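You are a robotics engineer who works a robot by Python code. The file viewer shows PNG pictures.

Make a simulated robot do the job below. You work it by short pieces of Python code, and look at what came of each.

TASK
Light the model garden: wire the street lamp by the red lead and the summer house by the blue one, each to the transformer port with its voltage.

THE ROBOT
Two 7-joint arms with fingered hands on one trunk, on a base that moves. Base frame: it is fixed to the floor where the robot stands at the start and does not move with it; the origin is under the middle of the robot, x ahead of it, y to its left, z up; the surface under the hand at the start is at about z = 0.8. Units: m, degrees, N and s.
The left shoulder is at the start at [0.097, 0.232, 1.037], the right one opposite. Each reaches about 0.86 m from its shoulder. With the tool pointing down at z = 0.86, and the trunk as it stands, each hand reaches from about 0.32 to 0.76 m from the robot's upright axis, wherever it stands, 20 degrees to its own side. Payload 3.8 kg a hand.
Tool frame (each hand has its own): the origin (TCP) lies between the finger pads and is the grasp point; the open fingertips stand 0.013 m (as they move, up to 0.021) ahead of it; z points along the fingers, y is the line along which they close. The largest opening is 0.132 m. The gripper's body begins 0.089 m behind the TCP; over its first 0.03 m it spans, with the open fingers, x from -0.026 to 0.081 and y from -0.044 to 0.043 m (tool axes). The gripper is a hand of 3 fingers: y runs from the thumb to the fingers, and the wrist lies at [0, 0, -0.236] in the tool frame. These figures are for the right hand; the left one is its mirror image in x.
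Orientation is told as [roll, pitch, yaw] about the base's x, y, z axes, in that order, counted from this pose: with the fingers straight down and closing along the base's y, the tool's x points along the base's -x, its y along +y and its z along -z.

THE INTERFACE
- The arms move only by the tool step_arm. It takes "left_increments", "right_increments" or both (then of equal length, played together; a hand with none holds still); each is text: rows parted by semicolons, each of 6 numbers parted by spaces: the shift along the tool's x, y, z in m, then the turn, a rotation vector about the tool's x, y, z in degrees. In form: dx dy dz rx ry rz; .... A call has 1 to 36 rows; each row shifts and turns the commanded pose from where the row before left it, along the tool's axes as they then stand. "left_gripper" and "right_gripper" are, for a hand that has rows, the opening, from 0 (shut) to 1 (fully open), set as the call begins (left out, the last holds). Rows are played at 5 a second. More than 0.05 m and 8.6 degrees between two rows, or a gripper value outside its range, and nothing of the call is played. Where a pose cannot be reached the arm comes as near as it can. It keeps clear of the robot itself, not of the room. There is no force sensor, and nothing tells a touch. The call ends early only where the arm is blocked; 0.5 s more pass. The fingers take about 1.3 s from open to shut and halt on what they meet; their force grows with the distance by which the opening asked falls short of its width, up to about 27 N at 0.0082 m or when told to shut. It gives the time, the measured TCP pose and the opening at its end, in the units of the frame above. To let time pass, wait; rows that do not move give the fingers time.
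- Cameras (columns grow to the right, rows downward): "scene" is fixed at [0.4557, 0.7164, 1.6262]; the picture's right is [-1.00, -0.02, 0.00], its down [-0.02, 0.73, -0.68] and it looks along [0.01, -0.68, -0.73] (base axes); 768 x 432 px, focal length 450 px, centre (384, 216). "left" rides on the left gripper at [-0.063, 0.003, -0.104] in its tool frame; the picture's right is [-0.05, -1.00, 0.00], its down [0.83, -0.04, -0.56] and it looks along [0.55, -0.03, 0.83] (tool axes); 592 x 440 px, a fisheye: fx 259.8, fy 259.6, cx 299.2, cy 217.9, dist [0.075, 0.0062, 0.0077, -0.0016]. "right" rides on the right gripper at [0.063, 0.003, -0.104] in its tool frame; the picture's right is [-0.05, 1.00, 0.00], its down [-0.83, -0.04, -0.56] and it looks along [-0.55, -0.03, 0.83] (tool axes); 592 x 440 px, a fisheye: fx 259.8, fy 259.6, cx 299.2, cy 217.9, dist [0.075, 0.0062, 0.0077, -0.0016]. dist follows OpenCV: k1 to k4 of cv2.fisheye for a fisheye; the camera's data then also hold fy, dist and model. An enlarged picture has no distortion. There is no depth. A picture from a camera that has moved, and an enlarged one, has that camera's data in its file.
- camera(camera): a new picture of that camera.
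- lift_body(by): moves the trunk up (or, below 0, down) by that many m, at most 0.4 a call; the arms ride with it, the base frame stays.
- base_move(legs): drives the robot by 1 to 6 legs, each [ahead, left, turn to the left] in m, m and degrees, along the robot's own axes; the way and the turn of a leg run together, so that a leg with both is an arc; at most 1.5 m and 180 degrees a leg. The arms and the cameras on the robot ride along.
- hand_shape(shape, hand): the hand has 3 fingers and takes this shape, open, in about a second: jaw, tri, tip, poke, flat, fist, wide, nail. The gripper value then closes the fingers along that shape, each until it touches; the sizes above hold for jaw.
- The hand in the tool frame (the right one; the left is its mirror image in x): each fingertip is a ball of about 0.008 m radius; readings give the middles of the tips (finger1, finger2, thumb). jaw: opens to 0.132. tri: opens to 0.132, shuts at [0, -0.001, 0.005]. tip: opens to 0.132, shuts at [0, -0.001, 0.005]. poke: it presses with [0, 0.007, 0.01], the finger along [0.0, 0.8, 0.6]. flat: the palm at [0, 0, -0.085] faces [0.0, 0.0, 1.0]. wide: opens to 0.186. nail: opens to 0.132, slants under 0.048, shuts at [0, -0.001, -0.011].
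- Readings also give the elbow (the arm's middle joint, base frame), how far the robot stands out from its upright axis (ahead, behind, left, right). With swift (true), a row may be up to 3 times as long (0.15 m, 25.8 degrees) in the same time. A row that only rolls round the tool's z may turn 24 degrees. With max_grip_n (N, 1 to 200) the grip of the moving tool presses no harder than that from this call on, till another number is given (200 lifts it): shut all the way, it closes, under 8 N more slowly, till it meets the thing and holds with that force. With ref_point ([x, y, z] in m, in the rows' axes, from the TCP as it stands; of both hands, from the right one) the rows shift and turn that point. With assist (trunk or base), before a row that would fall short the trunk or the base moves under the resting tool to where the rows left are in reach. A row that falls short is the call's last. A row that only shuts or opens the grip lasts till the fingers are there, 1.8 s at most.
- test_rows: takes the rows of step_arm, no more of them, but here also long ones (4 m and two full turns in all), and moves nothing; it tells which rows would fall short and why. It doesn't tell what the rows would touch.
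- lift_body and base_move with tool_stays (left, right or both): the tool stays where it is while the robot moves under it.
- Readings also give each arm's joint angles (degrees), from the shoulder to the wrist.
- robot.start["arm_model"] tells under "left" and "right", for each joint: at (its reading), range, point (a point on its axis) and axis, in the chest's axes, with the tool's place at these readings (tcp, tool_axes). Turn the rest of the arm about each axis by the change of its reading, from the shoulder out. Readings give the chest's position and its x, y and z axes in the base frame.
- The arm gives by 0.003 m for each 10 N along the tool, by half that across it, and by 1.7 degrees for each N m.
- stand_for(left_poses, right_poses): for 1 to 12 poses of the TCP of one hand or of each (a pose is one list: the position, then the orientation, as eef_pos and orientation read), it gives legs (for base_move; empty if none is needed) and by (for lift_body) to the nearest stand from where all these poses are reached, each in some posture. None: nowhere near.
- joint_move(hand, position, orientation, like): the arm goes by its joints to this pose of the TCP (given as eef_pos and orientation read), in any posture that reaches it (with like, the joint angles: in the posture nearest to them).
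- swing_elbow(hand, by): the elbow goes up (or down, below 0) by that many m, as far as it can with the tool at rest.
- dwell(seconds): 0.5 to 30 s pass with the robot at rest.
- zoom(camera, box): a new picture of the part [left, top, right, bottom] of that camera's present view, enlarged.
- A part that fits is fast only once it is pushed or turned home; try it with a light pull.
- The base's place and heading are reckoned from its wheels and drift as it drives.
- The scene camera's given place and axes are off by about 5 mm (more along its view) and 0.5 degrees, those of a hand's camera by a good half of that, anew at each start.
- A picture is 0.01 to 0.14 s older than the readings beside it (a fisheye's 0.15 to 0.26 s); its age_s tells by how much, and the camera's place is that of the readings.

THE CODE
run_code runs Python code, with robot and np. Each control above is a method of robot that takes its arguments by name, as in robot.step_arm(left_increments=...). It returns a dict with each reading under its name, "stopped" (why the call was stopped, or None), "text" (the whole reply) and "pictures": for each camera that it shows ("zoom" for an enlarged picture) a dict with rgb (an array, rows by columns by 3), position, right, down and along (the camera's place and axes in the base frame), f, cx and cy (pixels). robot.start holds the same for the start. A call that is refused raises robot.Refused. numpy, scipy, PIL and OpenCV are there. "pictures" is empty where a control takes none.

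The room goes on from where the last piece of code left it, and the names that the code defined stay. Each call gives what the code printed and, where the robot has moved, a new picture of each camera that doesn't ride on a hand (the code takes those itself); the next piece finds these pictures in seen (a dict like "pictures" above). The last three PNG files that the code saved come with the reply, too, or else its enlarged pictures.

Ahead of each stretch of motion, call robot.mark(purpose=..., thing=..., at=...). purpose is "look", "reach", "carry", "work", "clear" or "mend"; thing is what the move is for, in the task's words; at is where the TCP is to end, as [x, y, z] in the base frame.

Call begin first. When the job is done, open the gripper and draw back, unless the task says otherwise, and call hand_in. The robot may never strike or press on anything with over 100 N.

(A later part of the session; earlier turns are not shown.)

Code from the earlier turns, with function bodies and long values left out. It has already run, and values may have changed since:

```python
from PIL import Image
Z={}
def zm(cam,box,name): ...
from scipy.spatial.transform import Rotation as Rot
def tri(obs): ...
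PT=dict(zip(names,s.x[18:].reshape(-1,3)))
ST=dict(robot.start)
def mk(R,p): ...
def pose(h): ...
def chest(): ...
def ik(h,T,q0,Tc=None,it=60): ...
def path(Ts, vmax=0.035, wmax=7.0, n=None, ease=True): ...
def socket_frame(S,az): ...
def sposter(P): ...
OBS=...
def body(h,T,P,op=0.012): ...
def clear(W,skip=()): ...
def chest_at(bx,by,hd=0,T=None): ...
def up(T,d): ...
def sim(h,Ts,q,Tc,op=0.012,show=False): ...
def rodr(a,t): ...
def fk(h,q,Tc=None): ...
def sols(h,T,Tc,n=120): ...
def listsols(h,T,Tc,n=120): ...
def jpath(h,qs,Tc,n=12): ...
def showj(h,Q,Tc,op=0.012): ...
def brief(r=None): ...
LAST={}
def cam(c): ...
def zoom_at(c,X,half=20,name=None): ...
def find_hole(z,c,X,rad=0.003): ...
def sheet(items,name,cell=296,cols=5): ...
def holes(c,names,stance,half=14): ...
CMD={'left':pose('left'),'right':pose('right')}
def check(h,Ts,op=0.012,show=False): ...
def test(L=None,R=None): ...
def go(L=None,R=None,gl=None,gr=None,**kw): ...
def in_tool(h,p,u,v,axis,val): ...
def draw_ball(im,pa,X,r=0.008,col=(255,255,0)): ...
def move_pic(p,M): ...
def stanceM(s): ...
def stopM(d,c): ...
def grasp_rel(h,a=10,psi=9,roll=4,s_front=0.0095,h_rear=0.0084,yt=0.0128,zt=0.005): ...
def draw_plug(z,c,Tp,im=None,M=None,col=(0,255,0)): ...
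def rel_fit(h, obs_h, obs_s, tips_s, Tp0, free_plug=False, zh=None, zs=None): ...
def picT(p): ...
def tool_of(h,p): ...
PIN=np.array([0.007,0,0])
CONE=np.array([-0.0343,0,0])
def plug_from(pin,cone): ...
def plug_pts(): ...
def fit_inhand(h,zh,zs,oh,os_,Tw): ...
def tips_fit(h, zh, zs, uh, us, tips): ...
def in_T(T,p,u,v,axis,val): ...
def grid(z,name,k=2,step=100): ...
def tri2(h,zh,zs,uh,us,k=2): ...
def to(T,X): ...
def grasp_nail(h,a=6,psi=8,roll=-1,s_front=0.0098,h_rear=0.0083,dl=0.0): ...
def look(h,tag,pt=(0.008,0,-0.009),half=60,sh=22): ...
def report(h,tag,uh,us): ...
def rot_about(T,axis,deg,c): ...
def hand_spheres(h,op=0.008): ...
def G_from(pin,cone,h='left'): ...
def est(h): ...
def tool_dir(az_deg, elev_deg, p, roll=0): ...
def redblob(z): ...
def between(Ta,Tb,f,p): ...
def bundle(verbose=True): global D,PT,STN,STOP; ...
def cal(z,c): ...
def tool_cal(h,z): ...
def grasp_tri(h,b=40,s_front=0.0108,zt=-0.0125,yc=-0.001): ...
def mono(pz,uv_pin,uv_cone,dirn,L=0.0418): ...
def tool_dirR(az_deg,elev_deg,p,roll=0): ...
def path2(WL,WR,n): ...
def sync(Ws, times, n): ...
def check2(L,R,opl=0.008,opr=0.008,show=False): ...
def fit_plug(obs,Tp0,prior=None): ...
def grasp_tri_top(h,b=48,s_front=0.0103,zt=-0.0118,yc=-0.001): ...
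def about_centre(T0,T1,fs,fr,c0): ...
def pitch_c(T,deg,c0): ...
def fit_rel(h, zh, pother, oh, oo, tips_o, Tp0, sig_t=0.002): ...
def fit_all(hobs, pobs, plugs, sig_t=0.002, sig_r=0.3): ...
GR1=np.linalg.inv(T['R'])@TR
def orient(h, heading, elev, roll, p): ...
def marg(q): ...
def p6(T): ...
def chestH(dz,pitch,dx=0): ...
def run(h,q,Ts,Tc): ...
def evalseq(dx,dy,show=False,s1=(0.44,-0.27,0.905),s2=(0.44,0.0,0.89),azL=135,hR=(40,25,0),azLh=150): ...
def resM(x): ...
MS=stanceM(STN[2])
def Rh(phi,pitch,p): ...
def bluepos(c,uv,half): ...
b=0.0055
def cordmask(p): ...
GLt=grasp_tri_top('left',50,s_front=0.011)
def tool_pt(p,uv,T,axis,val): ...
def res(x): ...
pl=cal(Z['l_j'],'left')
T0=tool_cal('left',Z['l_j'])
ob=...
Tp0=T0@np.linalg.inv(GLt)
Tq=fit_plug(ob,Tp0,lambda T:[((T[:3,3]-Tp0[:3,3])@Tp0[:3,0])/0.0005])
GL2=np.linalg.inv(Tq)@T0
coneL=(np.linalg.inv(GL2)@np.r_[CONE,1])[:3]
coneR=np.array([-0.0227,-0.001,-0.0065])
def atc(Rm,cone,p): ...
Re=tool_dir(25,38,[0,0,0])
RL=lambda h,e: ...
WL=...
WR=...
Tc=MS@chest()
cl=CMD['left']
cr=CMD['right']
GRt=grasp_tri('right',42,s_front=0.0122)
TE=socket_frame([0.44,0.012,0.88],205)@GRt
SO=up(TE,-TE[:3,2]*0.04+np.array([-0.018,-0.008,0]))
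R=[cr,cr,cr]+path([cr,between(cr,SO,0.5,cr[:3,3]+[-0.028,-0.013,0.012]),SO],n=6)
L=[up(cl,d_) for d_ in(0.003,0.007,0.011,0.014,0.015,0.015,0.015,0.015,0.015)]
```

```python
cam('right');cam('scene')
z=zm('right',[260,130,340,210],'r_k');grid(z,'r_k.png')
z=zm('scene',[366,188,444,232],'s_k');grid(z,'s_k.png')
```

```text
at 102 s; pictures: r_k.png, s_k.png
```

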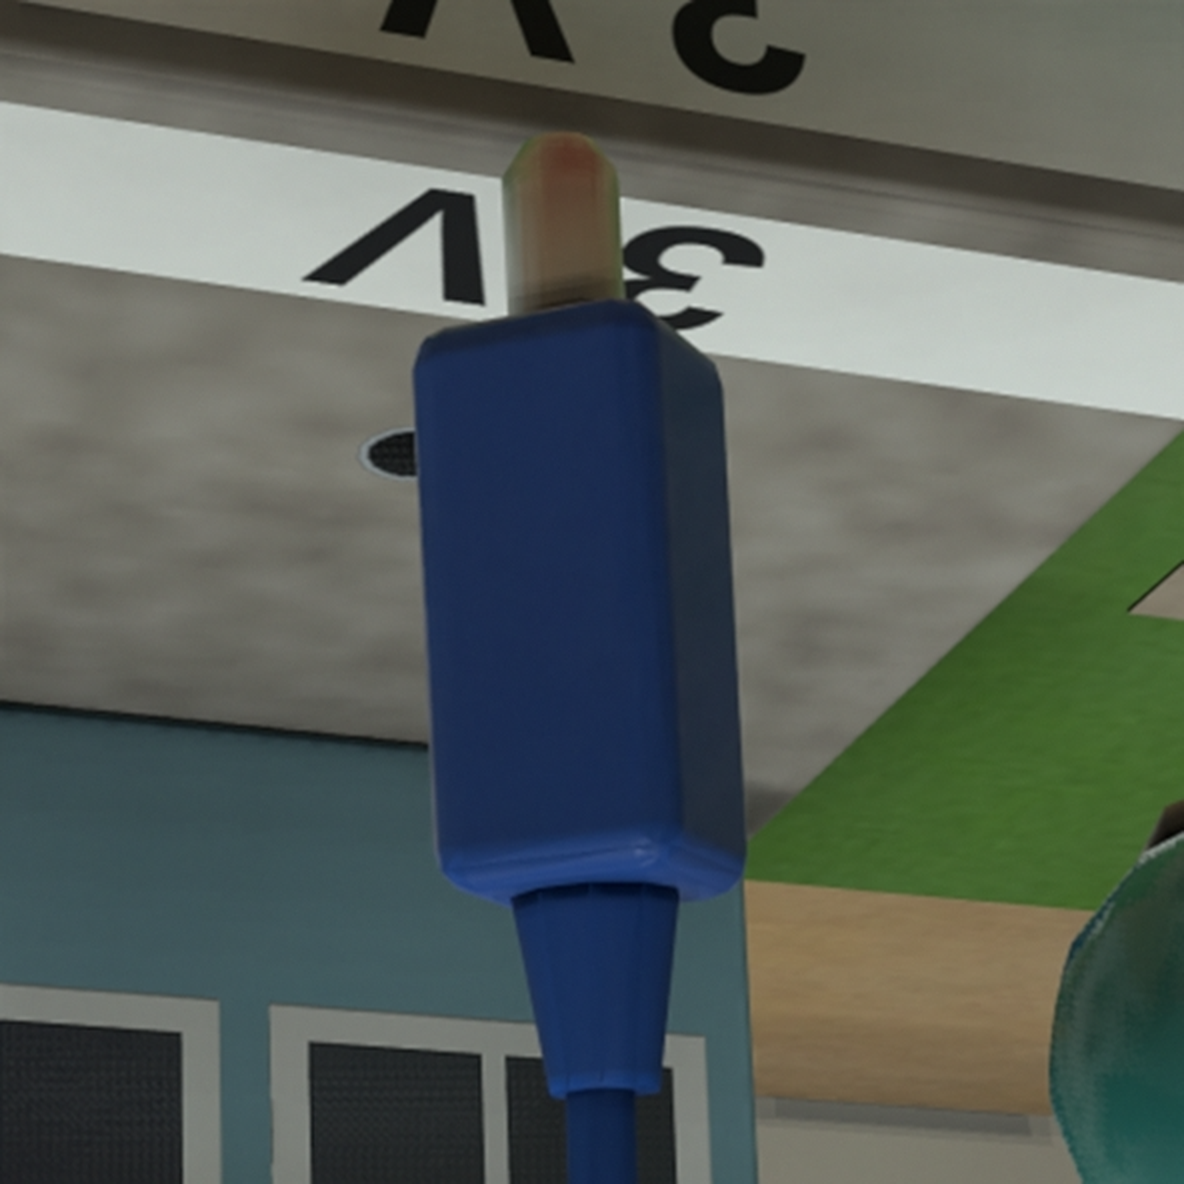

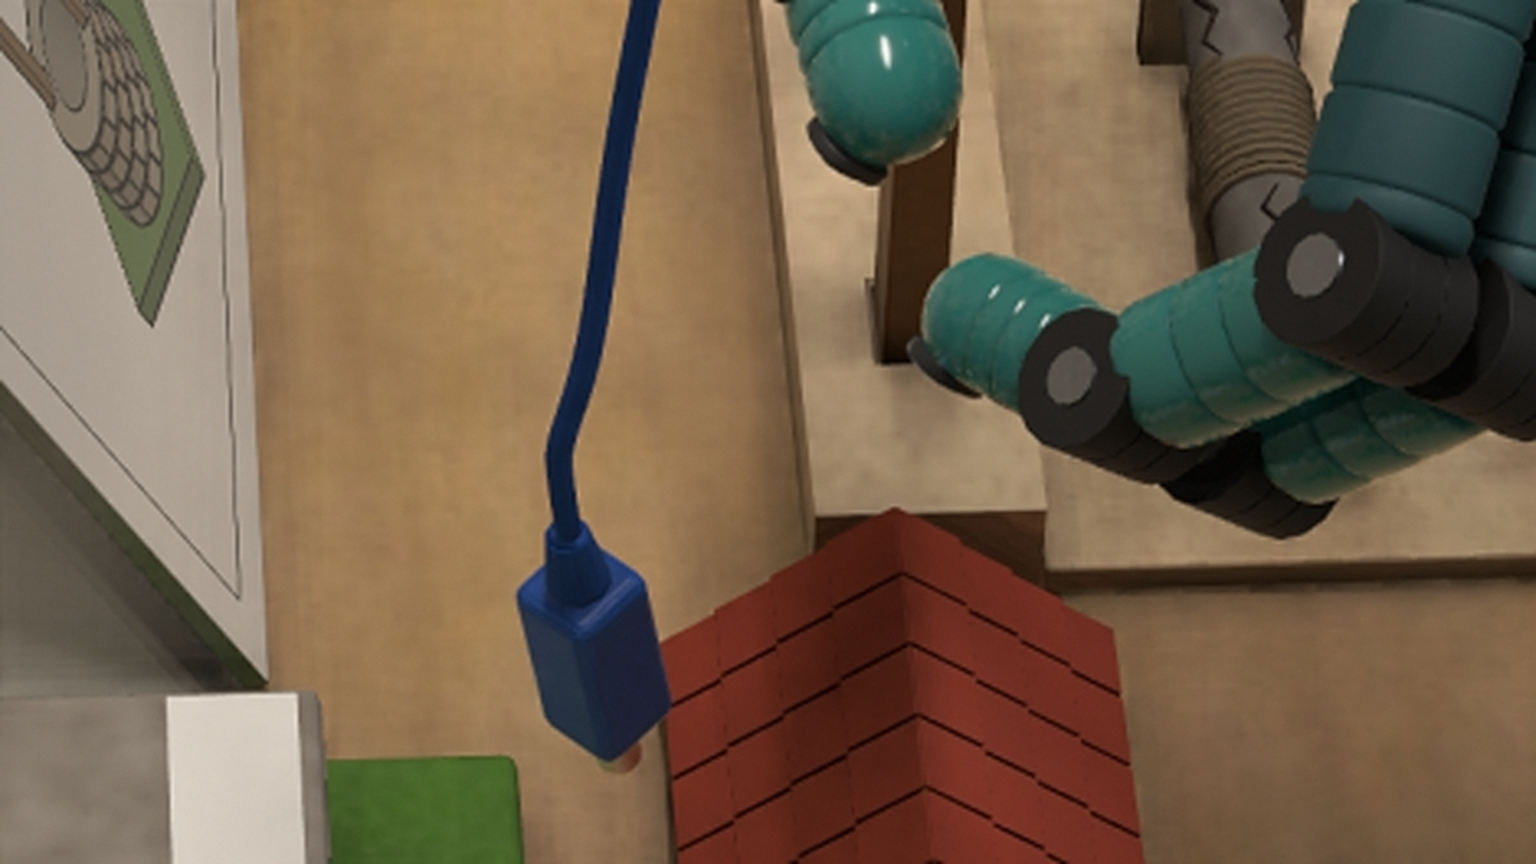

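```python
X0,e=tri([(cal(Z['r_k'],'right'),605/2,1090/2),(cal(Z['s_k'],'scene'),568/2,535/2)]);print(X0,e)
T0=socket_frame(X0-[0,0,0.034],225)
oh=[(PIN,561,185,2),(CONE,605,1090,2),([-0.0004,b,-b],645,312,4),([-0.0249,b,-b],662,845,4),([-0.0004,-b,-b],422,342,4),([-0.0249,-b,-b],443,868,4),([-0.0004,b,b],715,370,4),([-0.0249,b,b],742,868,4)]
oo=[(CONE,568,535,1.5),([-0.025,b,b],583,634,1.5),([-0.0003,b,b],610,760,1.5),([-0.025,-b,b],519,598,1.5),([-0.025,b,-b],642,580,1.5),([-0.0003,b,-b],668,710,1.5),(PIN,620,752,2)]
tp=[([-0.0003,-0.0235,-0.012],885,87,3),([-0.012,0.0227,-0.0108],985,318,4)]
TR,TB=fit_rel('right',Z['r_k'],cal(Z['s_k'],'scene'),oh,oo,tp,T0)
print(TB.round(4),np.degrees(np.arctan2(TB[1,2],TB[0,2])))
TG=TB@GRt;print(TG.round(3))
CMD['right']=TR.copy()
R=path([TR,up(TG,-TG[:3,2]*0.028),TG],n=8)
q,P,e,w=sim('right',R,np.array(ST['right_joint angles']),Tc,0.028,True);print(e,w)
W=np.concatenate(body('right',TG,P,0.028));print({k:round(float((f(W[:,:3])-W[:,3]).min()),3) for k,f in OBS.items() if (f(W[:,:3])-W[:,3]).min()<0.04})
for T in R: print((np.linalg.inv(T)@TB@[-0.0127,0,0,1])[:3].round(4))
```

```text
[0.4416 0.0165 0.9037] [0.0012 0.0012]
res [ 0.   2.5  0.6 -2.4 -0.9 -1.9  0.6 -0.1 -1.3 -0.5 -0.6  0.6  0.8 -0.7  1.   1.5 -0.6 -0.5 -1.3  0.9  0.5  2.4 -2.4 -2.3  1.1 -1.   2.7 -0.7 -0.   0.1 -1.
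  1.1  0.8  1.4 -1.7 -0.2 -0.2 -0.2 -0.4  0.5] tool off [-3.3718 -0.365  -0.4911]
[[-0.1683 -0.7041  0.6899  0.4355]
 [-0.0811  0.7074  0.7022  0.0139]
 [-0.9824  0.0623 -0.1761  0.869 ]
 [ 0.      0.      0.      1.    ]] 45.50737999268421
[[-0.625 -0.704  0.337  0.442]
 [-0.576  0.707  0.41   0.021]
 [-0.526  0.062 -0.848  0.878]
 [ 0.     0.     0.     1.   ]]
[ 0.4041 -0.0027  0.9216] [130.  34. -78.  98.  63. -73. -18.] 0.0 [ 0.2465 -0.3717  1.0986]
[ 0.4086 -0.0019  0.9206] [129.  35. -77.  96.  66. -71. -24.] 0.0 [ 0.2468 -0.3761  1.0967]
[ 0.4143 -0.0001  0.9179] [129.  35. -76.  93.  70. -68. -31.] 0.0 [ 0.2474 -0.3781  1.0933]
[0.4203 0.0026 0.9139] [128.  35. -75.  89.  74. -67. -39.] 0.0 [ 0.2483 -0.3772  1.0888]
[0.4267 0.0061 0.9084] [127.  34. -75.  84.  79. -66. -48.] 0.0 [ 0.2493 -0.3731  1.0831]
[0.4333 0.0102 0.9016] [126.  32. -74.  79.  83. -65. -56.] 0.0 [ 0.2502 -0.366   1.0765]
[0.4399 0.0179 0.8856] [125.  30. -75.  77.  82. -64. -57.] 0.0 [ 0.2511 -0.3566  1.0674]
[0.4424 0.0214 0.8783] [125.  29. -75.  76.  82. -63. -57.] 0.0 [ 0.2513 -0.3525  1.0632]
0.0 {'fing': ('roof', 0.039), 'hand': ('posts', 0.035), 'arm': ('posts', 0.134)}
{'roof': 0.039, 'posts': 0.035}
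[-0.0018  0.0006  0.0552]
[-0.0009 -0.0003  0.0515]
[ 0.0002 -0.0012  0.0458]
[ 0.0015 -0.0018  0.0387]
[ 0.0032 -0.0018  0.0302]
[ 0.0052 -0.0009  0.0205]
[ 0.0053 -0.0008  0.0015]
[ 0.005  -0.001  -0.0069]
at 102 s; pictures: none, as the robot has not moved
```

```python
if test(None,R):
    robot.mark(purpose='reach',thing='hanging blue lead plug',at=[float(x) for x in TG[:3,3]])
    r=go(None,R)
    cam('right');cam('scene')
    Xr=(np.linalg.inv(MS)@TB@[-0.0127,0,0,1])[:3]
    z=zoom_at('right',Xr,68,'r_l');grid(z,'r_l.png')
    z=zoom_at('scene',(TB@[-0.018,0,0,1])[:3],22,'s_l');grid(z,'s_l.png')
```

```text
['every row is in reach']
right t 104.3 pos [0.4386, 0.0148, 0.8763] err mm [-3.8 -6.6 -2. ] deg [-0.24  0.14 -0.61] w 0.0277 tips [[0.0115, 0.0229, -0.0097], [-0.0122, 0.0229, -0.0093], [-0.0005, -0.0243, -0.0116]] q [124.7, 28.7, -75.0, 74.9, 81.5, -63.4, -57.1] elbow [0.243, -0.356, 1.0634] chest [-0.1233, -0.1427, 1.0249]
at 104 s; pictures: scene, r_l.png, s_l.png
```

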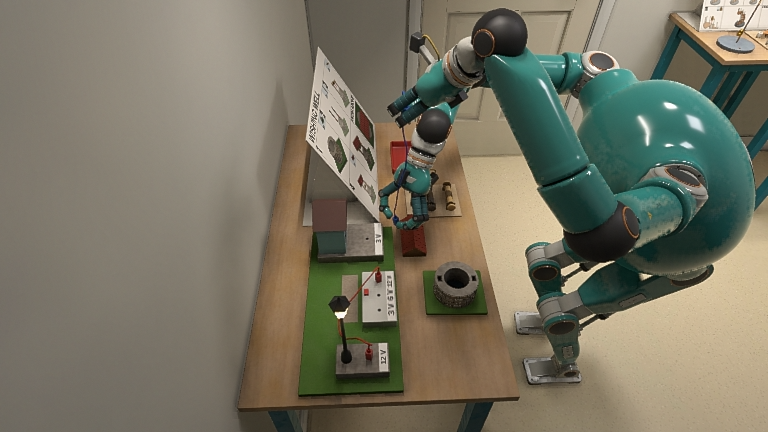

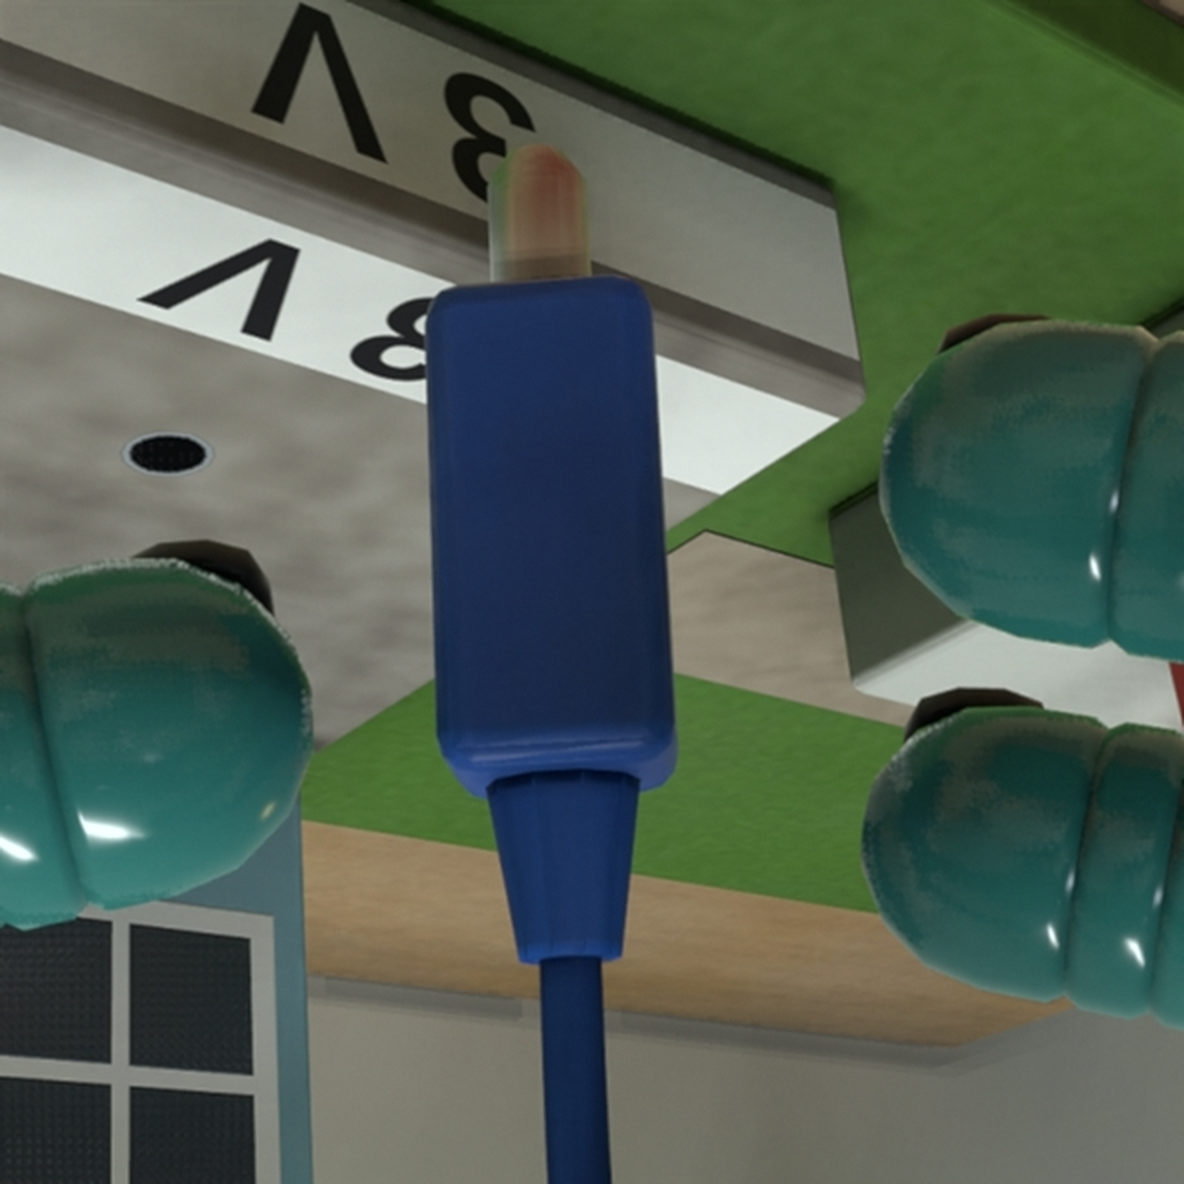

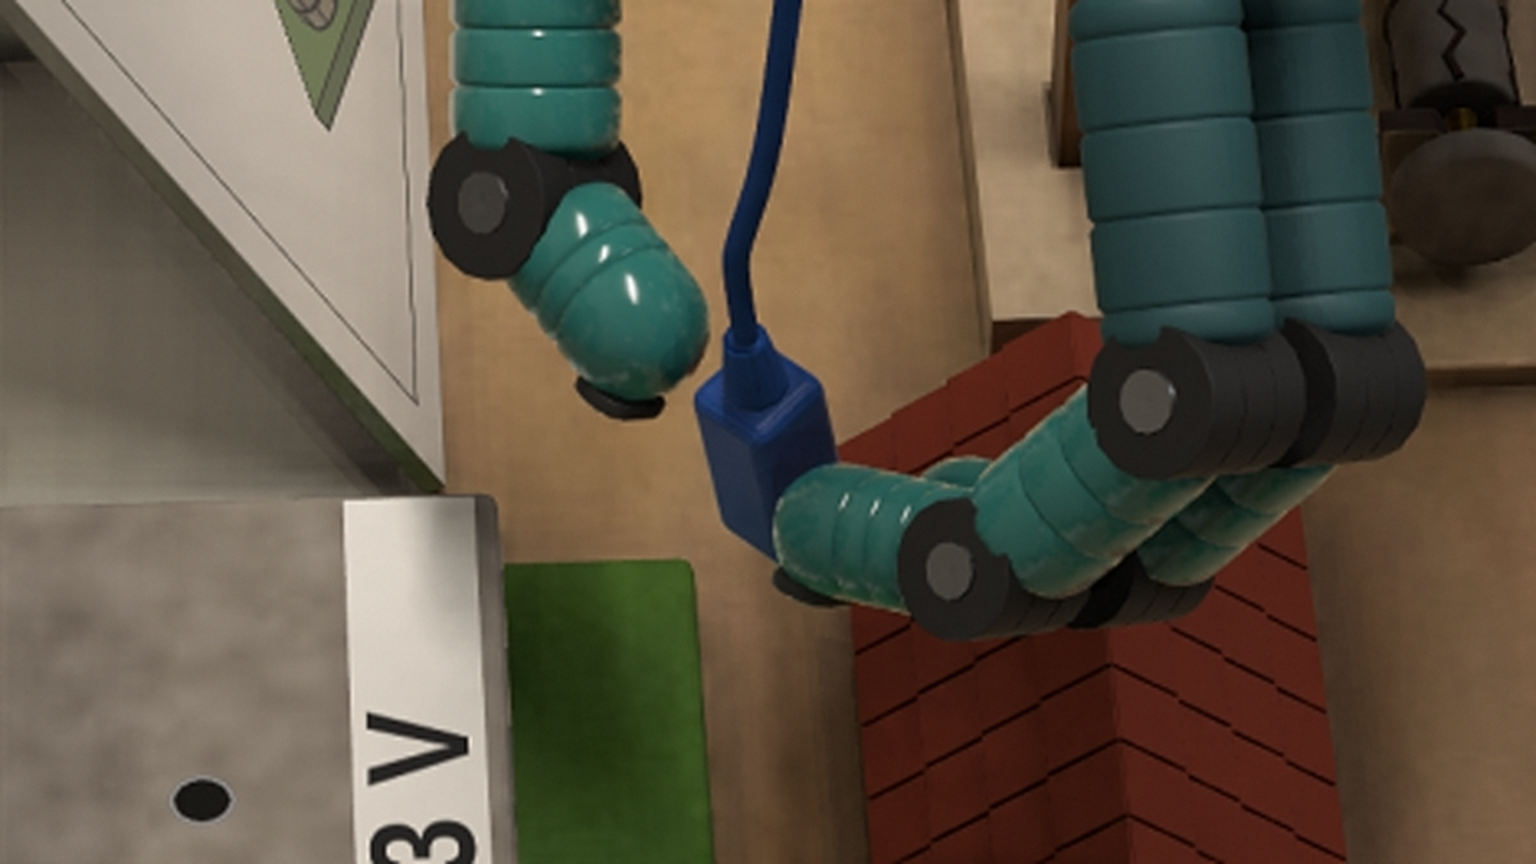

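```python
oh=[(PIN,538,190,2),(CONE,570,955,2),([-0.0003,0,-0.0057],539,281,2),([-0.0249,0,-0.0056],557,746,3),([-0.012,-0.0059,-0.005],432,520,4),([-0.012,0.0059,-0.005],663,510,4)]
oo=[(CONE,745,338,1.5),([-0.025,b,b],760,437,1.5),([-0.025,-b,b],696,401,1.5),([-0.025,b,-b],820,383,1.5),([-0.0003,-b,b],724,522,2)]
tp=[([-0.0003,-0.0235,-0.012],632,322,3),([-0.012,0.0227,-0.0108],842,527,4)]
TR,TB2=fit_rel('right',Z['r_l'],cal(Z['s_l'],'scene'),oh,oo,tp,TB)
G=np.linalg.inv(TB2)@TR;print(G.round(4));print(GRt.round(4));print(GR1.round(4))
for X in ([0.012,0.0227,-0.0108],[-0.012,0.0227,-0.0108],[0,-0.0235,-0.012]): print((G@np.r_[X,1])[:3].round(4))
TG=TB2@GRt;print('correction mm',((TG[:3,3]-TR[:3,3])*1000).round(1),Rot.from_matrix(TG[:3,:3]@TR[:3,:3].T).as_rotvec(degrees=True).round(1))
```

```text
res [ 0.5  0.9  0.1  0.9 -0.6 -0.7 -0.3  1.2 -0.4 -1.5  0.1 -1.9 -0.   0.6 -0.3  1.7 -1.4 -1.5  1.5 -0.5  0.7  0.5 -0.7 -0.8 -0.1 -0.4 -1.2 -0.9  0.6  0.2 -0.
  0.1] tool off [-2.4513 -1.8118  1.1641]
[[ 0.6792 -0.0046  0.7339 -0.0127]
 [ 0.0089  1.     -0.0019  0.0012]
 [-0.7339  0.0078  0.6792  0.0082]
 [ 0.      0.      0.      1.    ]]
[[ 0.6691  0.      0.7431 -0.0109]
 [ 0.      1.      0.      0.001 ]
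 [-0.7431 -0.      0.6691  0.0084]
 [ 0.      0.      0.      1.    ]]
[[ 0.6428 -0.0274  0.7655 -0.009 ]
 [-0.0251  0.9981  0.0567  0.0013]
 [-0.7656 -0.0556  0.6409  0.0071]
 [ 0.      0.      0.      1.    ]]
[-0.0126  0.0241 -0.0077]
[-0.0289  0.0239  0.0099]
[-0.0214 -0.0222 -0.0001]
correction mm [-0.1 -0.3 -1.8] [-0.7  0.4  0.5]
at 104 s; pictures: none, as the robot has not moved
```

```python
CMD['right']=TR.copy()
TG=up(TR,TB2[:3,0]*0.0015-TB2[:3,2]*0.0003-TB2[:3,1]*0.0003)
robot.mark(purpose='reach',thing='hanging blue lead plug',at=[float(x) for x in TG[:3,3]])
r=go(None,[TG]*6,gr=0,max_grip_n=6)
cam('right');cam('scene');cam('left')
z=zoom_at('right',Xr,68,'r_m');grid(z,'r_m.png')
z=zoom_at('scene',(TB@[-0.018,0,0,1])[:3],22,'s_m');grid(z,'s_m.png')
z=zoom_at('left',(pose('left')@[0.002,0,-0.012,1])[:3],70,'l_m');grid(z,'l_m.png')
```

```text
right t 105.9 pos [0.4387, 0.0141, 0.8752] err mm [-2.9 -4.5 -0.7] deg [-0.04  0.06 -0.2 ] w 0.0071 tips [[0.0121, 0.0093, -0.0117], [-0.0123, 0.0104, -0.0107], [-0.0008, -0.0152, -0.013]] q [124.6, 28.9, -75.1, 75.3, 81.3, -63.3, -56.9] elbow [0.2457, -0.3562, 1.0613] chest [-0.1233, -0.1427, 1.0248]
at 106 s; pictures: scene, r_m.png, s_m.png, l_m.png
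```

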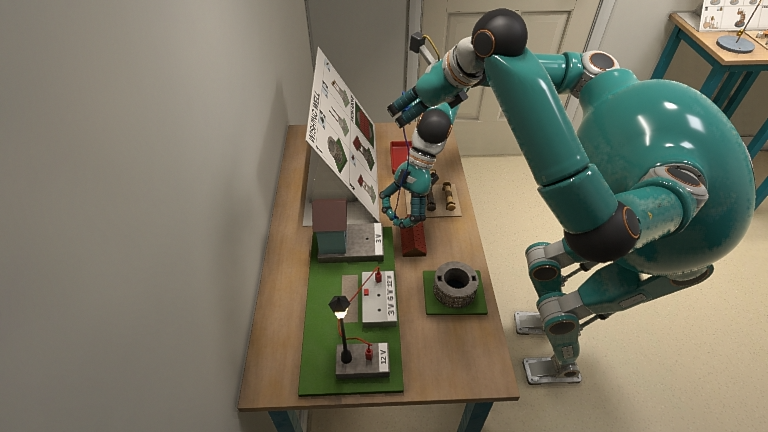

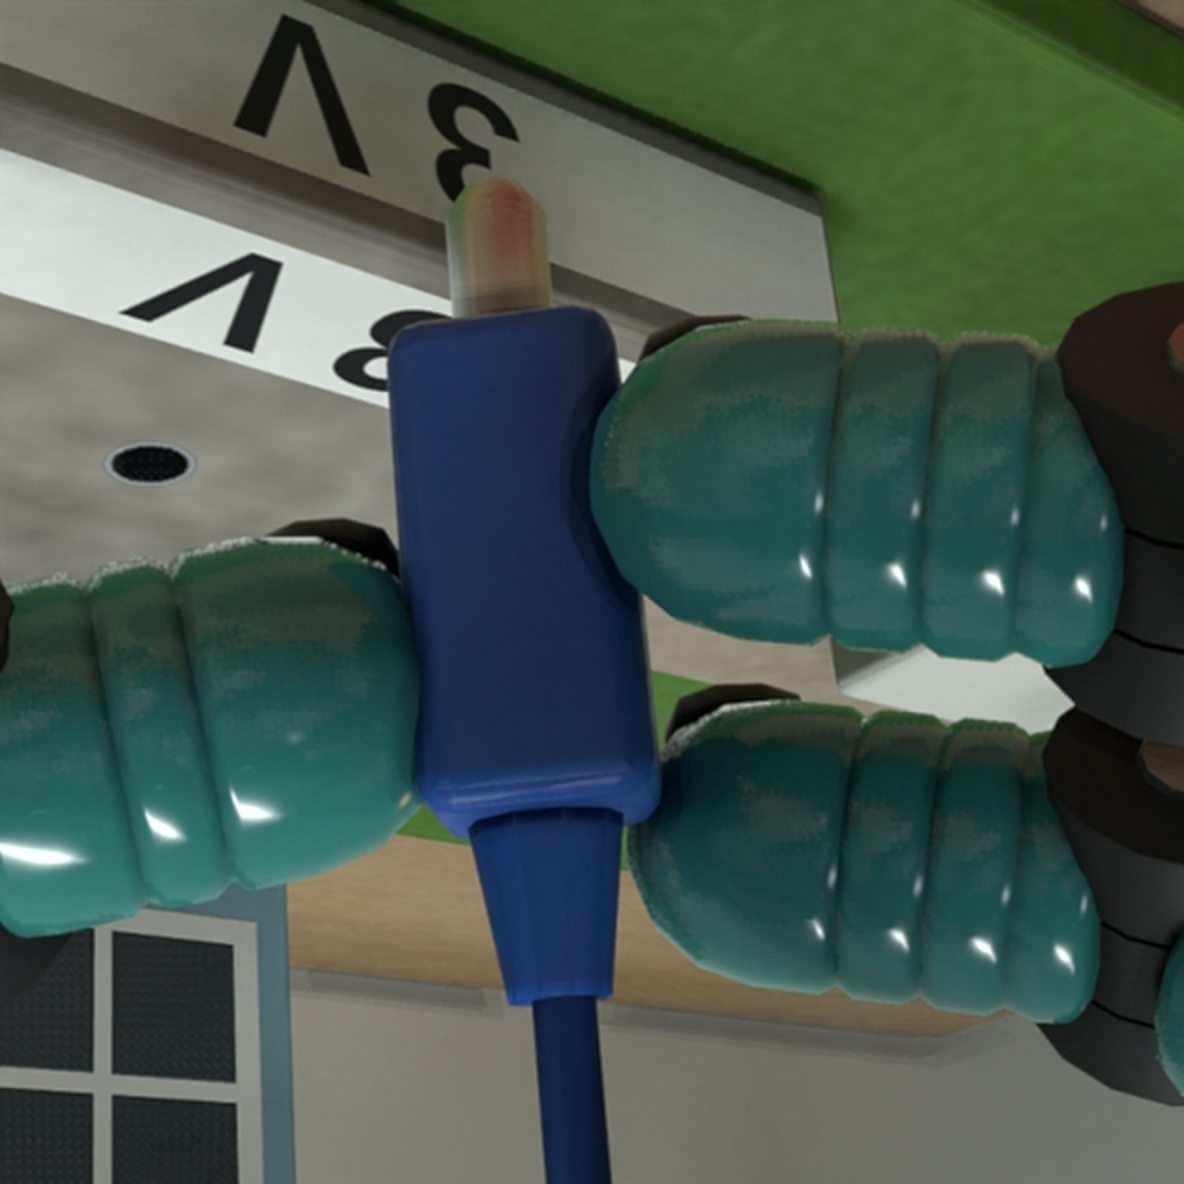

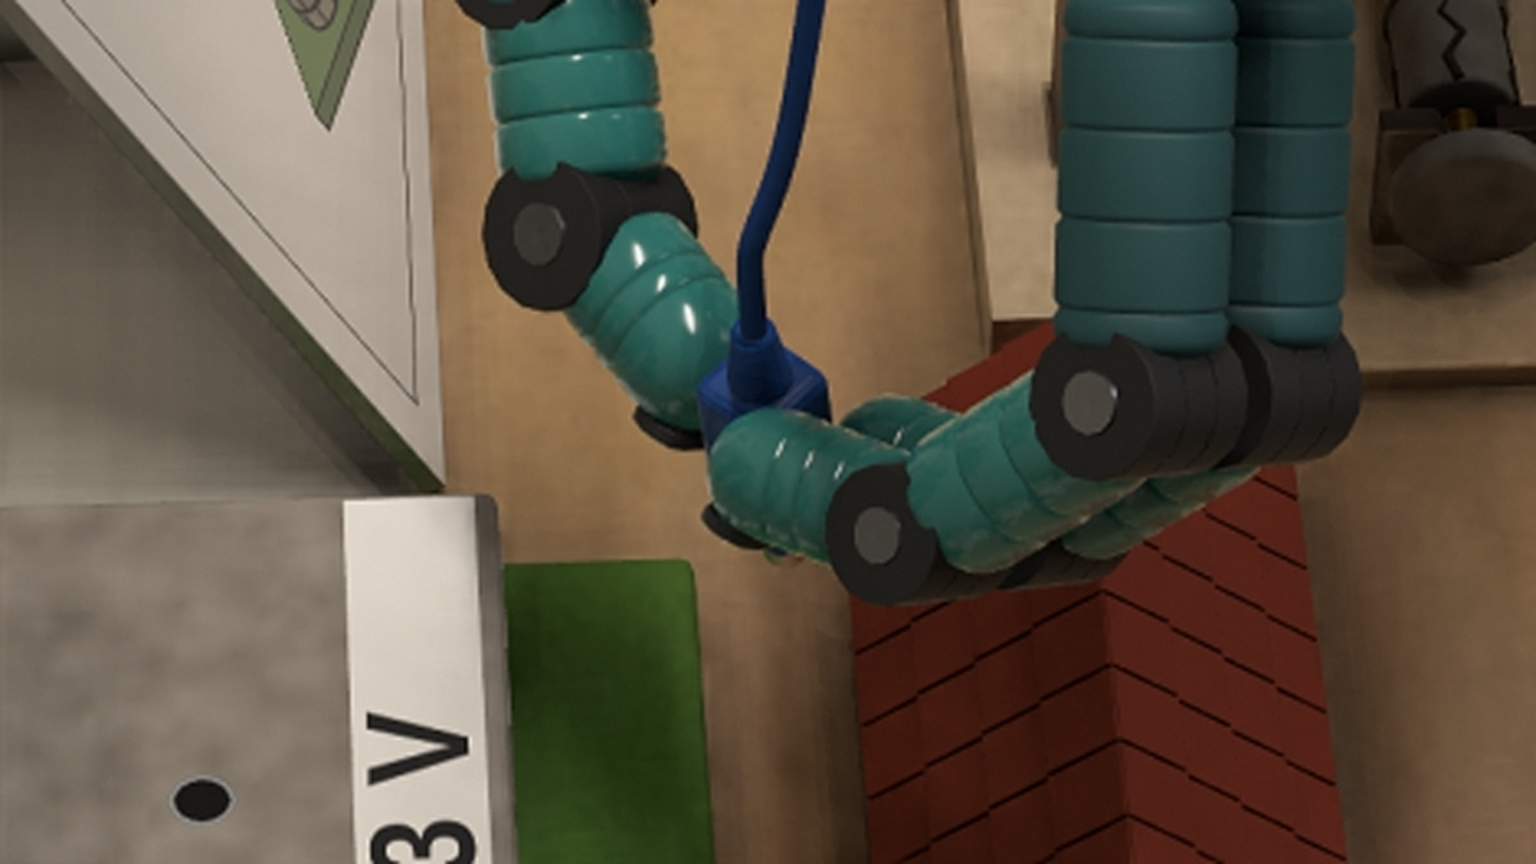

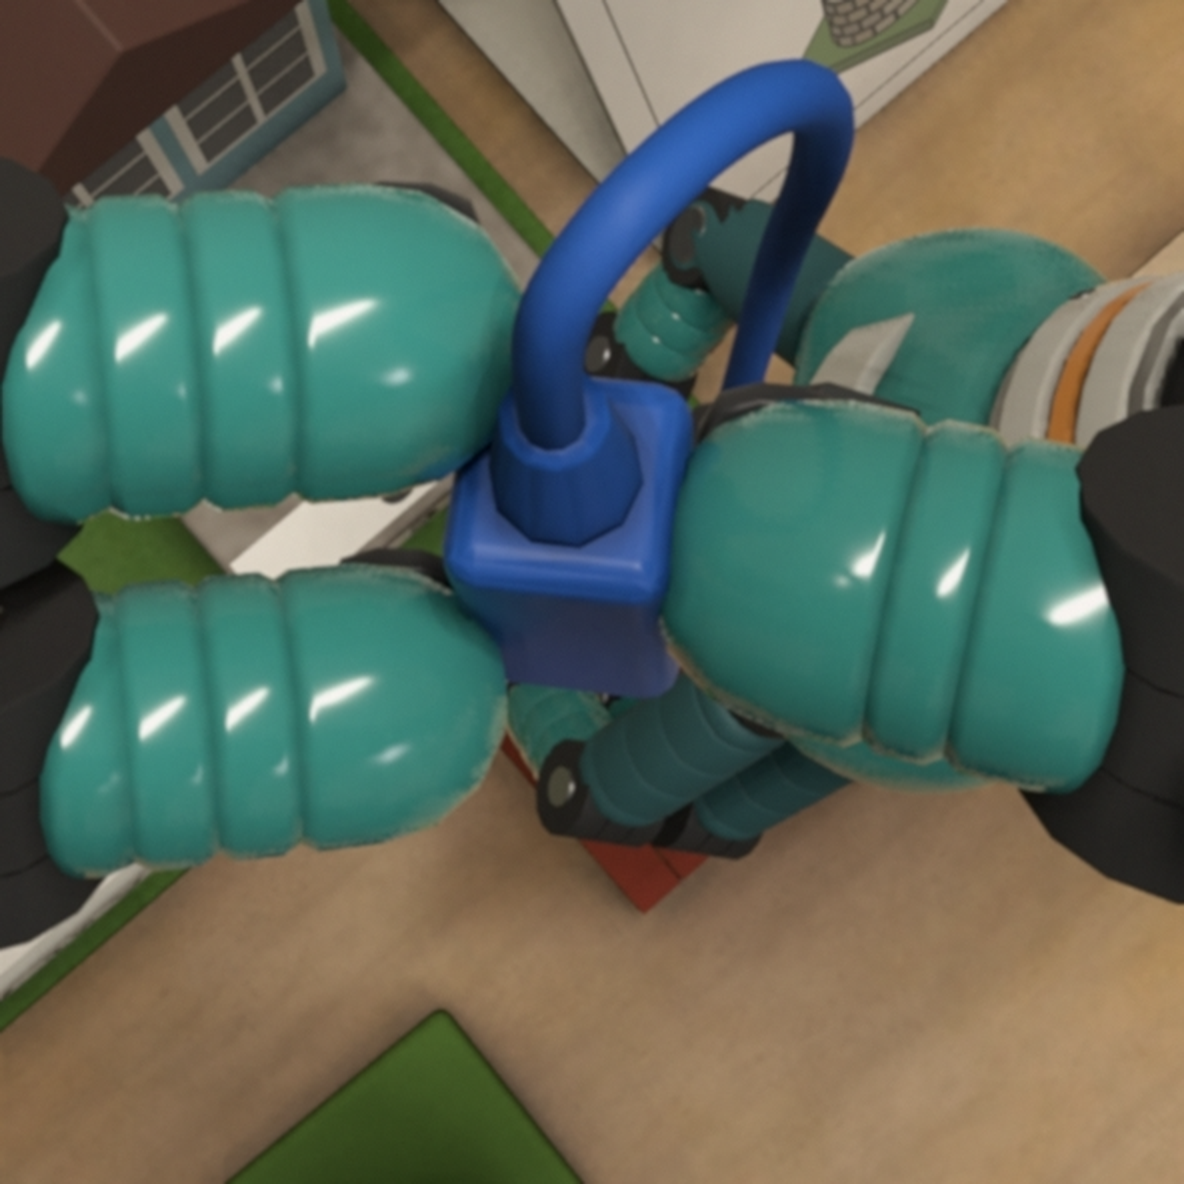

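```python
oh=[(PIN,496,223,2),(CONE,560,995,2),([-0.0003,0,-0.0057],500,314,2),([-0.0249,0,-0.0056],540,784,3),([-0.004,-0.0059,-0.005],390,385,4),([-0.021,0.0059,-0.005],652,700,4)]
oo=[(CONE,753,334,1.5),([-0.025,-b,b],699,392,1.5),([-0.025,b,-b],828,382,1.5)]
tp=[([-0.0123,0.0102,-0.0107],775,472,4)]
TR,TB2=fit_rel('right',Z['r_m'],cal(Z['s_m'],'scene'),oh,oo,tp,TB2)
GR2=np.linalg.inv(TB2)@TR;print(GR2.round(4));CMD['right']=TR.copy()
pl=cal(Z['l_m'],'left');T0=tool_cal('left',Z['l_m'])
ob=[(pl,CONE,554,428,2),(pl,[-0.0253,0,0],567,488,2),(pl,[-0.0003,0,-0.0057],585,690,2),(pl,[-0.0247,b,-b],454,575,4),(pl,[-0.0247,-b,-b],660,595,4),(pl,[-0.0247,-b,b],684,394,4)]
Tp0=T0@np.linalg.inv(GL2)
Tq=fit_plug(ob,Tp0,lambda T:[((T[:3,3]-Tp0[:3,3])@Tp0[:3,0])/0.0005])
GL2=np.linalg.inv(Tq)@T0;print(GL2.round(4));print(CMD['left'][:3,3],est('left')[:3,3]);CMD['left']=up(est('left'),[-0.0015,0,0])
OBS['redplug']=lambda P:np.hypot(np.hypot(P[:,0]-0.4759,P[:,1]-0.1509),np.maximum(P[:,2]-0.885,0))-0.008
OBS['redplug2']=lambda P:np.hypot(np.hypot(P[:,0]-0.4881,P[:,1]-0.3257),np.maximum(P[:,2]-0.885,0))-0.008
S3=socket_frame(PT['3V'],162)@GL2;SH=socket_frame(PT['house'],201)@GR2
cl=CMD['left'];cr=CMD['right']
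def atp(T,G,p):
    Tp=T@np.linalg.inv(G);return up(T,np.array(p)-Tp[:3,3])
WL=[cl,atp(between(cl,S3,0.3,[0,0,0]),GL2,[0.488,0.145,1.112]),atp(between(cl,S3,0.65,[0,0,0]),GL2,[0.503,0.205,1.005]),atp(between(cl,S3,0.92,[0,0,0]),GL2,[0.487,0.22,0.905]),up(S3,0.0175)]
WR=[cr,atp(between(cr,SH,0.3,[0,0,0]),GR2,[0.455,0.018,0.874]),atp(between(cr,SH,0.7,[0,0,0]),GR2,[0.482,0.024,0.872]),atp(between(cr,SH,0.95,[0,0,0]),GR2,[0.5,0.03,0.864]),up(SH,0.0175)]
L,R=sync([WL,WR],[0,1.1,2.1,3,3.7],18)
Tc=MS@chest();check2(L,R,0.008,0.008,True)
coneL=(np.linalg.inv(GL2)@np.r_[CONE,1])[:3];coneR=(np.linalg.inv(GR2)@np.r_[CONE,1])[:3]
print([round(float(np.linalg.norm((a@np.r_[coneL,1]-b_@np.r_[coneR,1]))),3) for a,b_ in zip([cl]+L,[cr]+R)])
test(L,R)
for h,S in(('left',S3),('right',SH)):
    q,e,P=ik(h,S,np.array(ST[h+'_joint angles']),Tc)
    for op in(0.008,0.028):
        W=np.concatenate(body(h,S,P,op))
        print(h,op,q.round(),{k:round(float((f(W[:,:3])-W[:,3]).min()),3) for k,f in OBS.items() if (f(W[:,:3])-W[:,3]).min()<0.03})
```

```text
res [ 0.1  0.4 -0.1 -0.6  0.  -0.9 -0.1  0.5  0.1  1.1  0.2 -0.   0.   0.9 -0.9 -0.7  0.7 -0.5 -0.4  1.1 -1.7 -0.3  0.3  0.2 -0.   0. ] tool off [-3.49   -0.6595  0.5248]
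[[ 0.6709 -0.0476  0.74   -0.0102]
 [ 0.0202  0.9987  0.0459  0.0022]
 [-0.7412 -0.0158  0.6711  0.008 ]
 [ 0.      0.      0.      1.    ]]
res [-0.   0.1  0.  -1.   0.   0.  -0.6  0.8  0.5  0.7  0.1  0.2  0.2]
[[ 0.7707 -0.1104  0.6275 -0.0131]
 [ 0.0364  0.9909  0.1296  0.0023]
 [-0.6361 -0.0771  0.7677  0.0071]
 [ 0.      0.      0.      1.    ]]
[0.4348 0.0376 1.1875] [0.4326 0.0383 1.184 ]
[0.435 0.043 1.182] [134.  73. -51.  81. -80.  91. -83.] [0.441 0.02  0.876] [125.  28. -75.  73.  81. -63. -57.] 0.113 0.307
[0.444 0.057 1.176] [133.  74. -51.  80. -80.  90. -85.] [0.444 0.02  0.877] [125.  28. -75.  73.  81. -63. -56.] 0.119 0.301
[0.459 0.079 1.167] [131.  75. -51.  79. -81.  89. -87.] [0.447 0.022 0.879] [125.  27. -75.  73.  80. -63. -55.] 0.132 0.293
[0.474 0.102 1.154] [129.  77. -51.  78. -82.  87. -89.] [0.451 0.023 0.881] [126.  27. -76.  72.  79. -62. -53.] 0.144 0.286
[0.487 0.124 1.14 ] [126.  78. -51.  77. -83.  84. -91.] [0.456 0.024 0.882] [126.  26. -76.  72.  78. -62. -51.] 0.155 0.278
[0.498 0.145 1.122] [123.  80. -51.  77. -84.  81. -92.] [0.462 0.025 0.883] [126.  26. -77.  71.  76. -62. -49.] 0.161 0.269
[0.506 0.163 1.1  ] [119.  83. -52.  80. -84.  77. -92.] [0.468 0.026 0.884] [126.  25. -77.  70.  75. -61. -47.] 0.163 0.259
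[0.51  0.179 1.075] [115.  86. -52.  83. -85.  72. -91.] [0.475 0.028 0.883] [127.  25. -78.  70.  73. -61. -44.] 0.158 0.247
[0.512 0.193 1.047] [110.  88. -52.  86. -86.  66. -89.] [0.482 0.029 0.883] [127.  24. -78.  69.  71. -61. -41.] 0.15 0.235
[0.511 0.204 1.019] [106.  91. -53.  90. -88.  60. -86.] [0.488 0.03  0.882] [127.  23. -79.  67.  69. -61. -39.] 0.135 0.222
[0.509 0.211 0.99 ] [102.  93. -55.  94. -91.  55. -82.] [0.494 0.031 0.88 ] [127.  22. -79.  66.  68. -60. -37.] 0.119 0.211
[0.504 0.216 0.962] [ 98.  95. -56.  98. -95.  49. -77.] [0.5   0.033 0.878] [127.  21. -80.  65.  67. -60. -36.] 0.104 0.201
[0.499 0.218 0.936] [  95.   97.  -58.  102. -100.   45.  -70.] [0.504 0.034 0.876] [127.  20. -80.  64.  65. -60. -34.] 0.094 0.194
[0.493 0.22  0.913] [  92.   98.  -59.  105. -106.   42.  -64.] [0.507 0.035 0.873] [127.  19. -81.  63.  64. -60. -32.] 0.089 0.19
[0.488 0.221 0.895] [  90.   98.  -60.  107. -111.   39.  -59.] [0.509 0.036 0.871] [127.  19. -81.  62.  64. -59. -32.] 0.089 0.188
[0.483 0.222 0.88 ] [  88.   99.  -61.  108. -115.   38.  -55.] [0.511 0.036 0.868] [126.  19. -81.  62.  63. -59. -31.] 0.091 0.188
[0.48  0.223 0.871] [  87.   99.  -61.  109. -118.   37.  -52.] [0.511 0.036 0.866] [126.  19. -81.  62.  63. -59. -31.] 0.092 0.189
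[0.479 0.223 0.868] [  86.   99.  -61.  110. -119.   36.  -51.] [0.511 0.036 0.865] [126.  18. -81.  62.  63. -59. -31.] 0.093 0.189
min gap between arms 0.089 TCP distance max 0.307
left n 18 sim [  86.   99.  -61.  110. -119.   36.  -51.] 0.0001 [0.0395 0.3918 1.0694] {'fing': ('redplug', 0.025), 'hand': ('well', 0.059), 'arm': ('well', 0.123)}
  step max 0.031 2.4
right n 18 sim [126.  18. -81.  62.  63. -59. -31.] 0.0 [ 0.2366 -0.2994  1.0533] {'fing': ('poster', 0.021), 'hand': ('posts', 0.034), 'arm': ('posts', 0.104)}
  step max 0.007 2.4
[0.306, 0.304, 0.299, 0.292, 0.285, 0.278, 0.269, 0.26, 0.248, 0.237, 0.225, 0.214, 0.205, 0.198, 0.194, 0.193, 0.193, 0.194, 0.194]
['every row is in reach']
left 0.008 [  85.   98.  -63.  111. -124.   35.  -47.] {'trafo': 0.002, 'button': 0.028, 'lampbase': 0.026, 'redplug': 0.027}
left 0.028 [  85.   98.  -63.  111. -124.   35.  -47.] {'trafo': 0.004, 'button': 0.026, 'lampbase': 0.02, 'redplug': 0.02}
right 0.008 [125.  19. -82.  65.  61. -58. -28.] {'housebase': 0.001, 'house': 0.023, 'roof': 0.03, 'poster': 0.014}
right 0.028 [125.  19. -82.  65.  61. -58. -28.] {'housebase': 0.002, 'house': 0.02, 'roof': 0.03, 'poster': 0.007}
at 106 s; pictures: scene
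```

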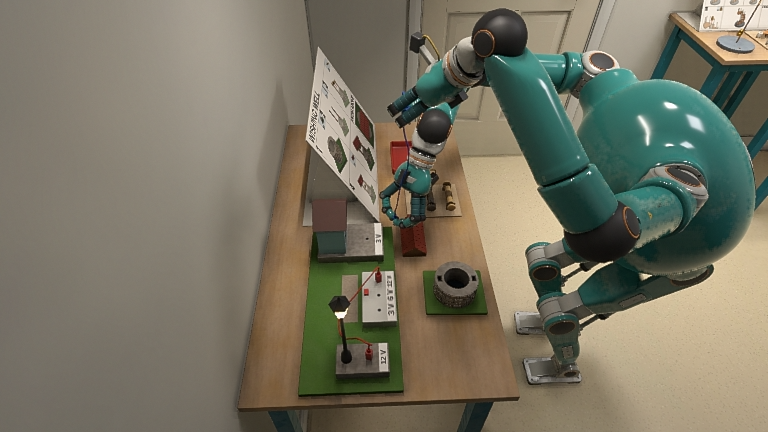

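```python
zp=zm('scene',[300,150,420,240],'s_po')
ps=cal(zp,'scene')
for az in(201,194,188):
    S=socket_frame(PT['house'],az)@GR2
    q,e,P=ik('right',S,np.array(ST['right_joint angles']),Tc)
    for op in(0.008,0.024):
        W=np.concatenate(body('right',S,P,op));d_=OBS['poster'](W[:,:3])-W[:,3]
        print(az,op,q.round(),{k:round(float((f(W[:,:3])-W[:,3]).min()),3) for k,f in OBS.items() if (f(W[:,:3])-W[:,3]).min()<0.03},W[d_.argmin()].round(3))
grid(zp,'s_po.png')
```

```text
201 0.008 [125.  19. -82.  65.  61. -58. -28.] {'housebase': 0.001, 'house': 0.023, 'roof': 0.03, 'poster': 0.014} [ 0.501 -0.027  0.882  0.011]
201 0.024 [125.  19. -82.  65.  61. -58. -28.] {'housebase': 0.002, 'house': 0.02, 'roof': 0.03, 'poster': 0.008} [ 0.504 -0.034  0.882  0.011]
194 0.008 [126.  17. -83.  62.  59. -62. -21.] {'housebase': 0.001, 'house': 0.025, 'roof': 0.03, 'poster': 0.02} [ 0.499 -0.018  0.875  0.011]
194 0.024 [126.  17. -83.  62.  59. -62. -21.] {'housebase': 0.002, 'house': 0.025, 'roof': 0.03, 'poster': 0.013} [ 0.501 -0.026  0.875  0.011]
188 0.008 [127.  14. -84.  59.  58. -66. -15.] {'housebase': 0.001, 'house': 0.024, 'roof': 0.03, 'poster': 0.023} [ 0.493 -0.017  0.875  0.011]
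188 0.024 [127.  14. -84.  59.  58. -66. -15.] {'housebase': 0.002, 'house': 0.025, 'roof': 0.03, 'poster': 0.017} [ 0.495 -0.025  0.875  0.011]
at 106 s; pictures: s_po.png
```

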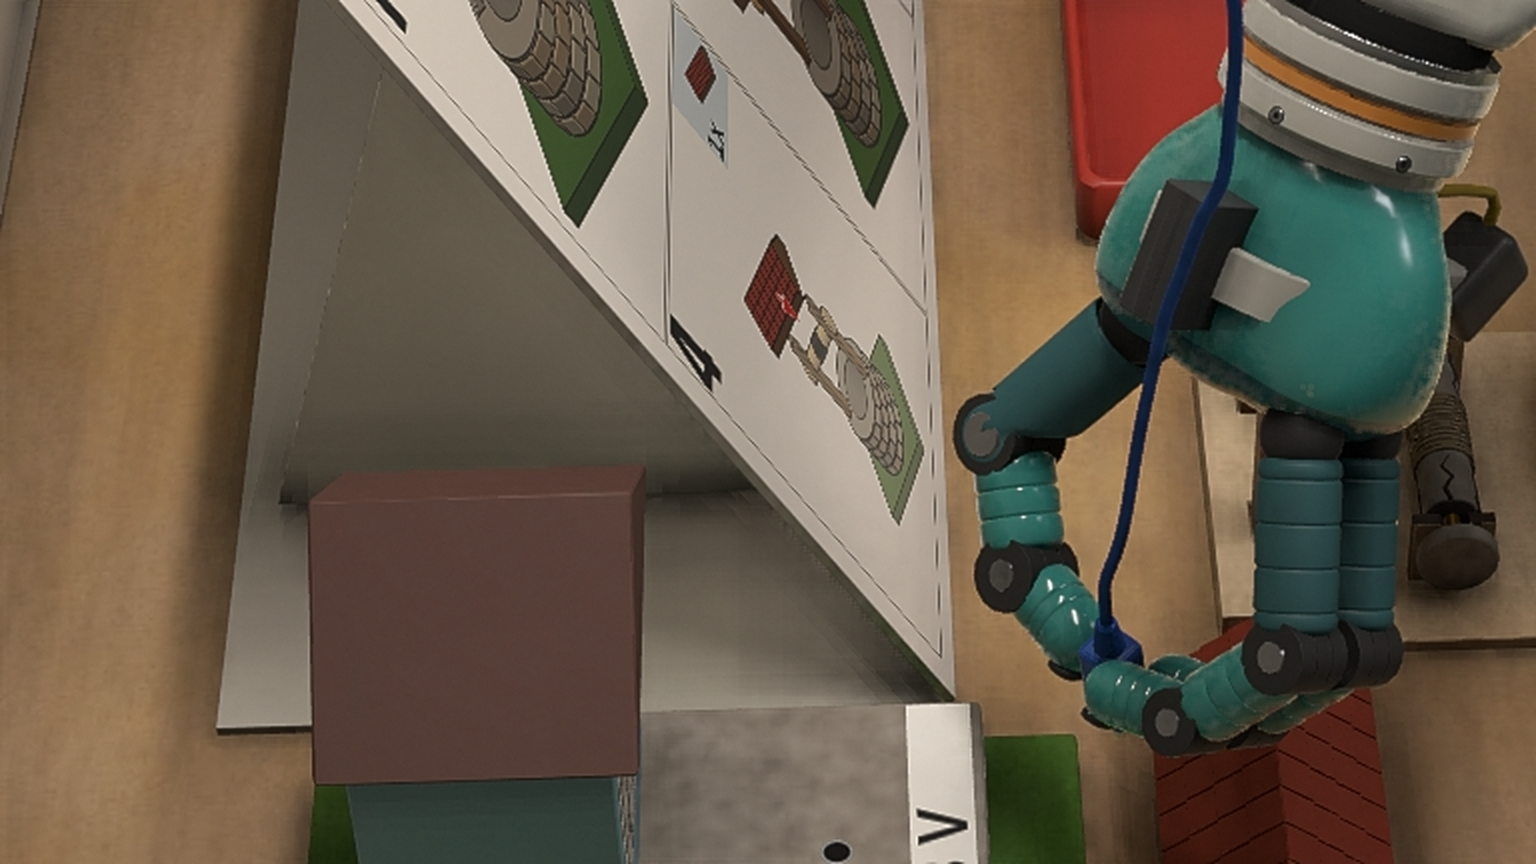

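```python
SH=socket_frame(PT['house'],194)@GR2
WR=[cr,atp(between(cr,SH,0.3,[0,0,0]),GR2,[0.455,0.018,0.874]),atp(between(cr,SH,0.7,[0,0,0]),GR2,[0.482,0.024,0.872]),atp(between(cr,SH,0.95,[0,0,0]),GR2,[0.5,0.03,0.864]),up(SH,0.0175)]
L,R=sync([WL,WR],[0,1.1,2.1,3,3.7],18)
check2(L,R,0.008,0.008)
if test(L,R):
    robot.mark(purpose='carry',thing='blue lead plugs to the summer house socket and the 3 V port',at=[float(x) for x in R[-1][:3,3]])
    r=go(L,R)
    cam('left');cam('right');cam('scene')
    Image.fromarray(LAST['left']['rgb']).save('l.png');Image.fromarray(LAST['right']['rgb']).save('r.png')
    z=zoom_at('scene',[0.485,0.14,0.88],70,'s_ov')
```

```text
min gap between arms 0.086 TCP distance max 0.307
left n 18 sim [  86.   99.  -61.  110. -119.   36.  -51.] 0.0001 [0.0395 0.3918 1.0694] {'fing': ('redplug', 0.025), 'hand': ('well', 0.059), 'arm': ('well', 0.123)}
  step max 0.031 2.4
right n 18 sim [128.  16. -83.  59.  61. -63. -23.] 0.0001 [ 0.2319 -0.2829  1.0564] {'fing': ('house', 0.025), 'hand': ('posts', 0.034), 'arm': ('posts', 0.108)}
  step max 0.007 3.1
['every row is in reach']
left t 110.0 pos [0.4736, 0.2181, 0.8681] err mm [-5.7 -4.7 -0.3] deg [-0.38  0.38 -0.22] w 0.0056 tips [[-0.0119, 0.0092, -0.0104], [0.012, 0.0097, -0.0107], [-0.0002, -0.0135, -0.0124]] q [84.2, 99.0, -58.4, 111.1, -118.9, 37.3, -50.6] elbow [0.0365, 0.3939, 1.0697] chest [-0.1214, -0.1415, 1.0253]
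right t 110.0 pos [0.5096, 0.0307, 0.8654] err mm [-2.2 -4.7 -0.1] deg [-0.45  0.04  0.27] w 0.0064 tips [[0.012, 0.008, -0.0099], [-0.0123, 0.0104, -0.0107], [0.0005, -0.0149, -0.0123]] q [126.5, 17.0, -81.3, 61.5, 59.7, -63.8, -23.2] elbow [0.2379, -0.2904, 1.0526] chest [-0.1214, -0.1415, 1.0253]
at 110 s; pictures: scene, l.png, r.png, s_ov.png
```

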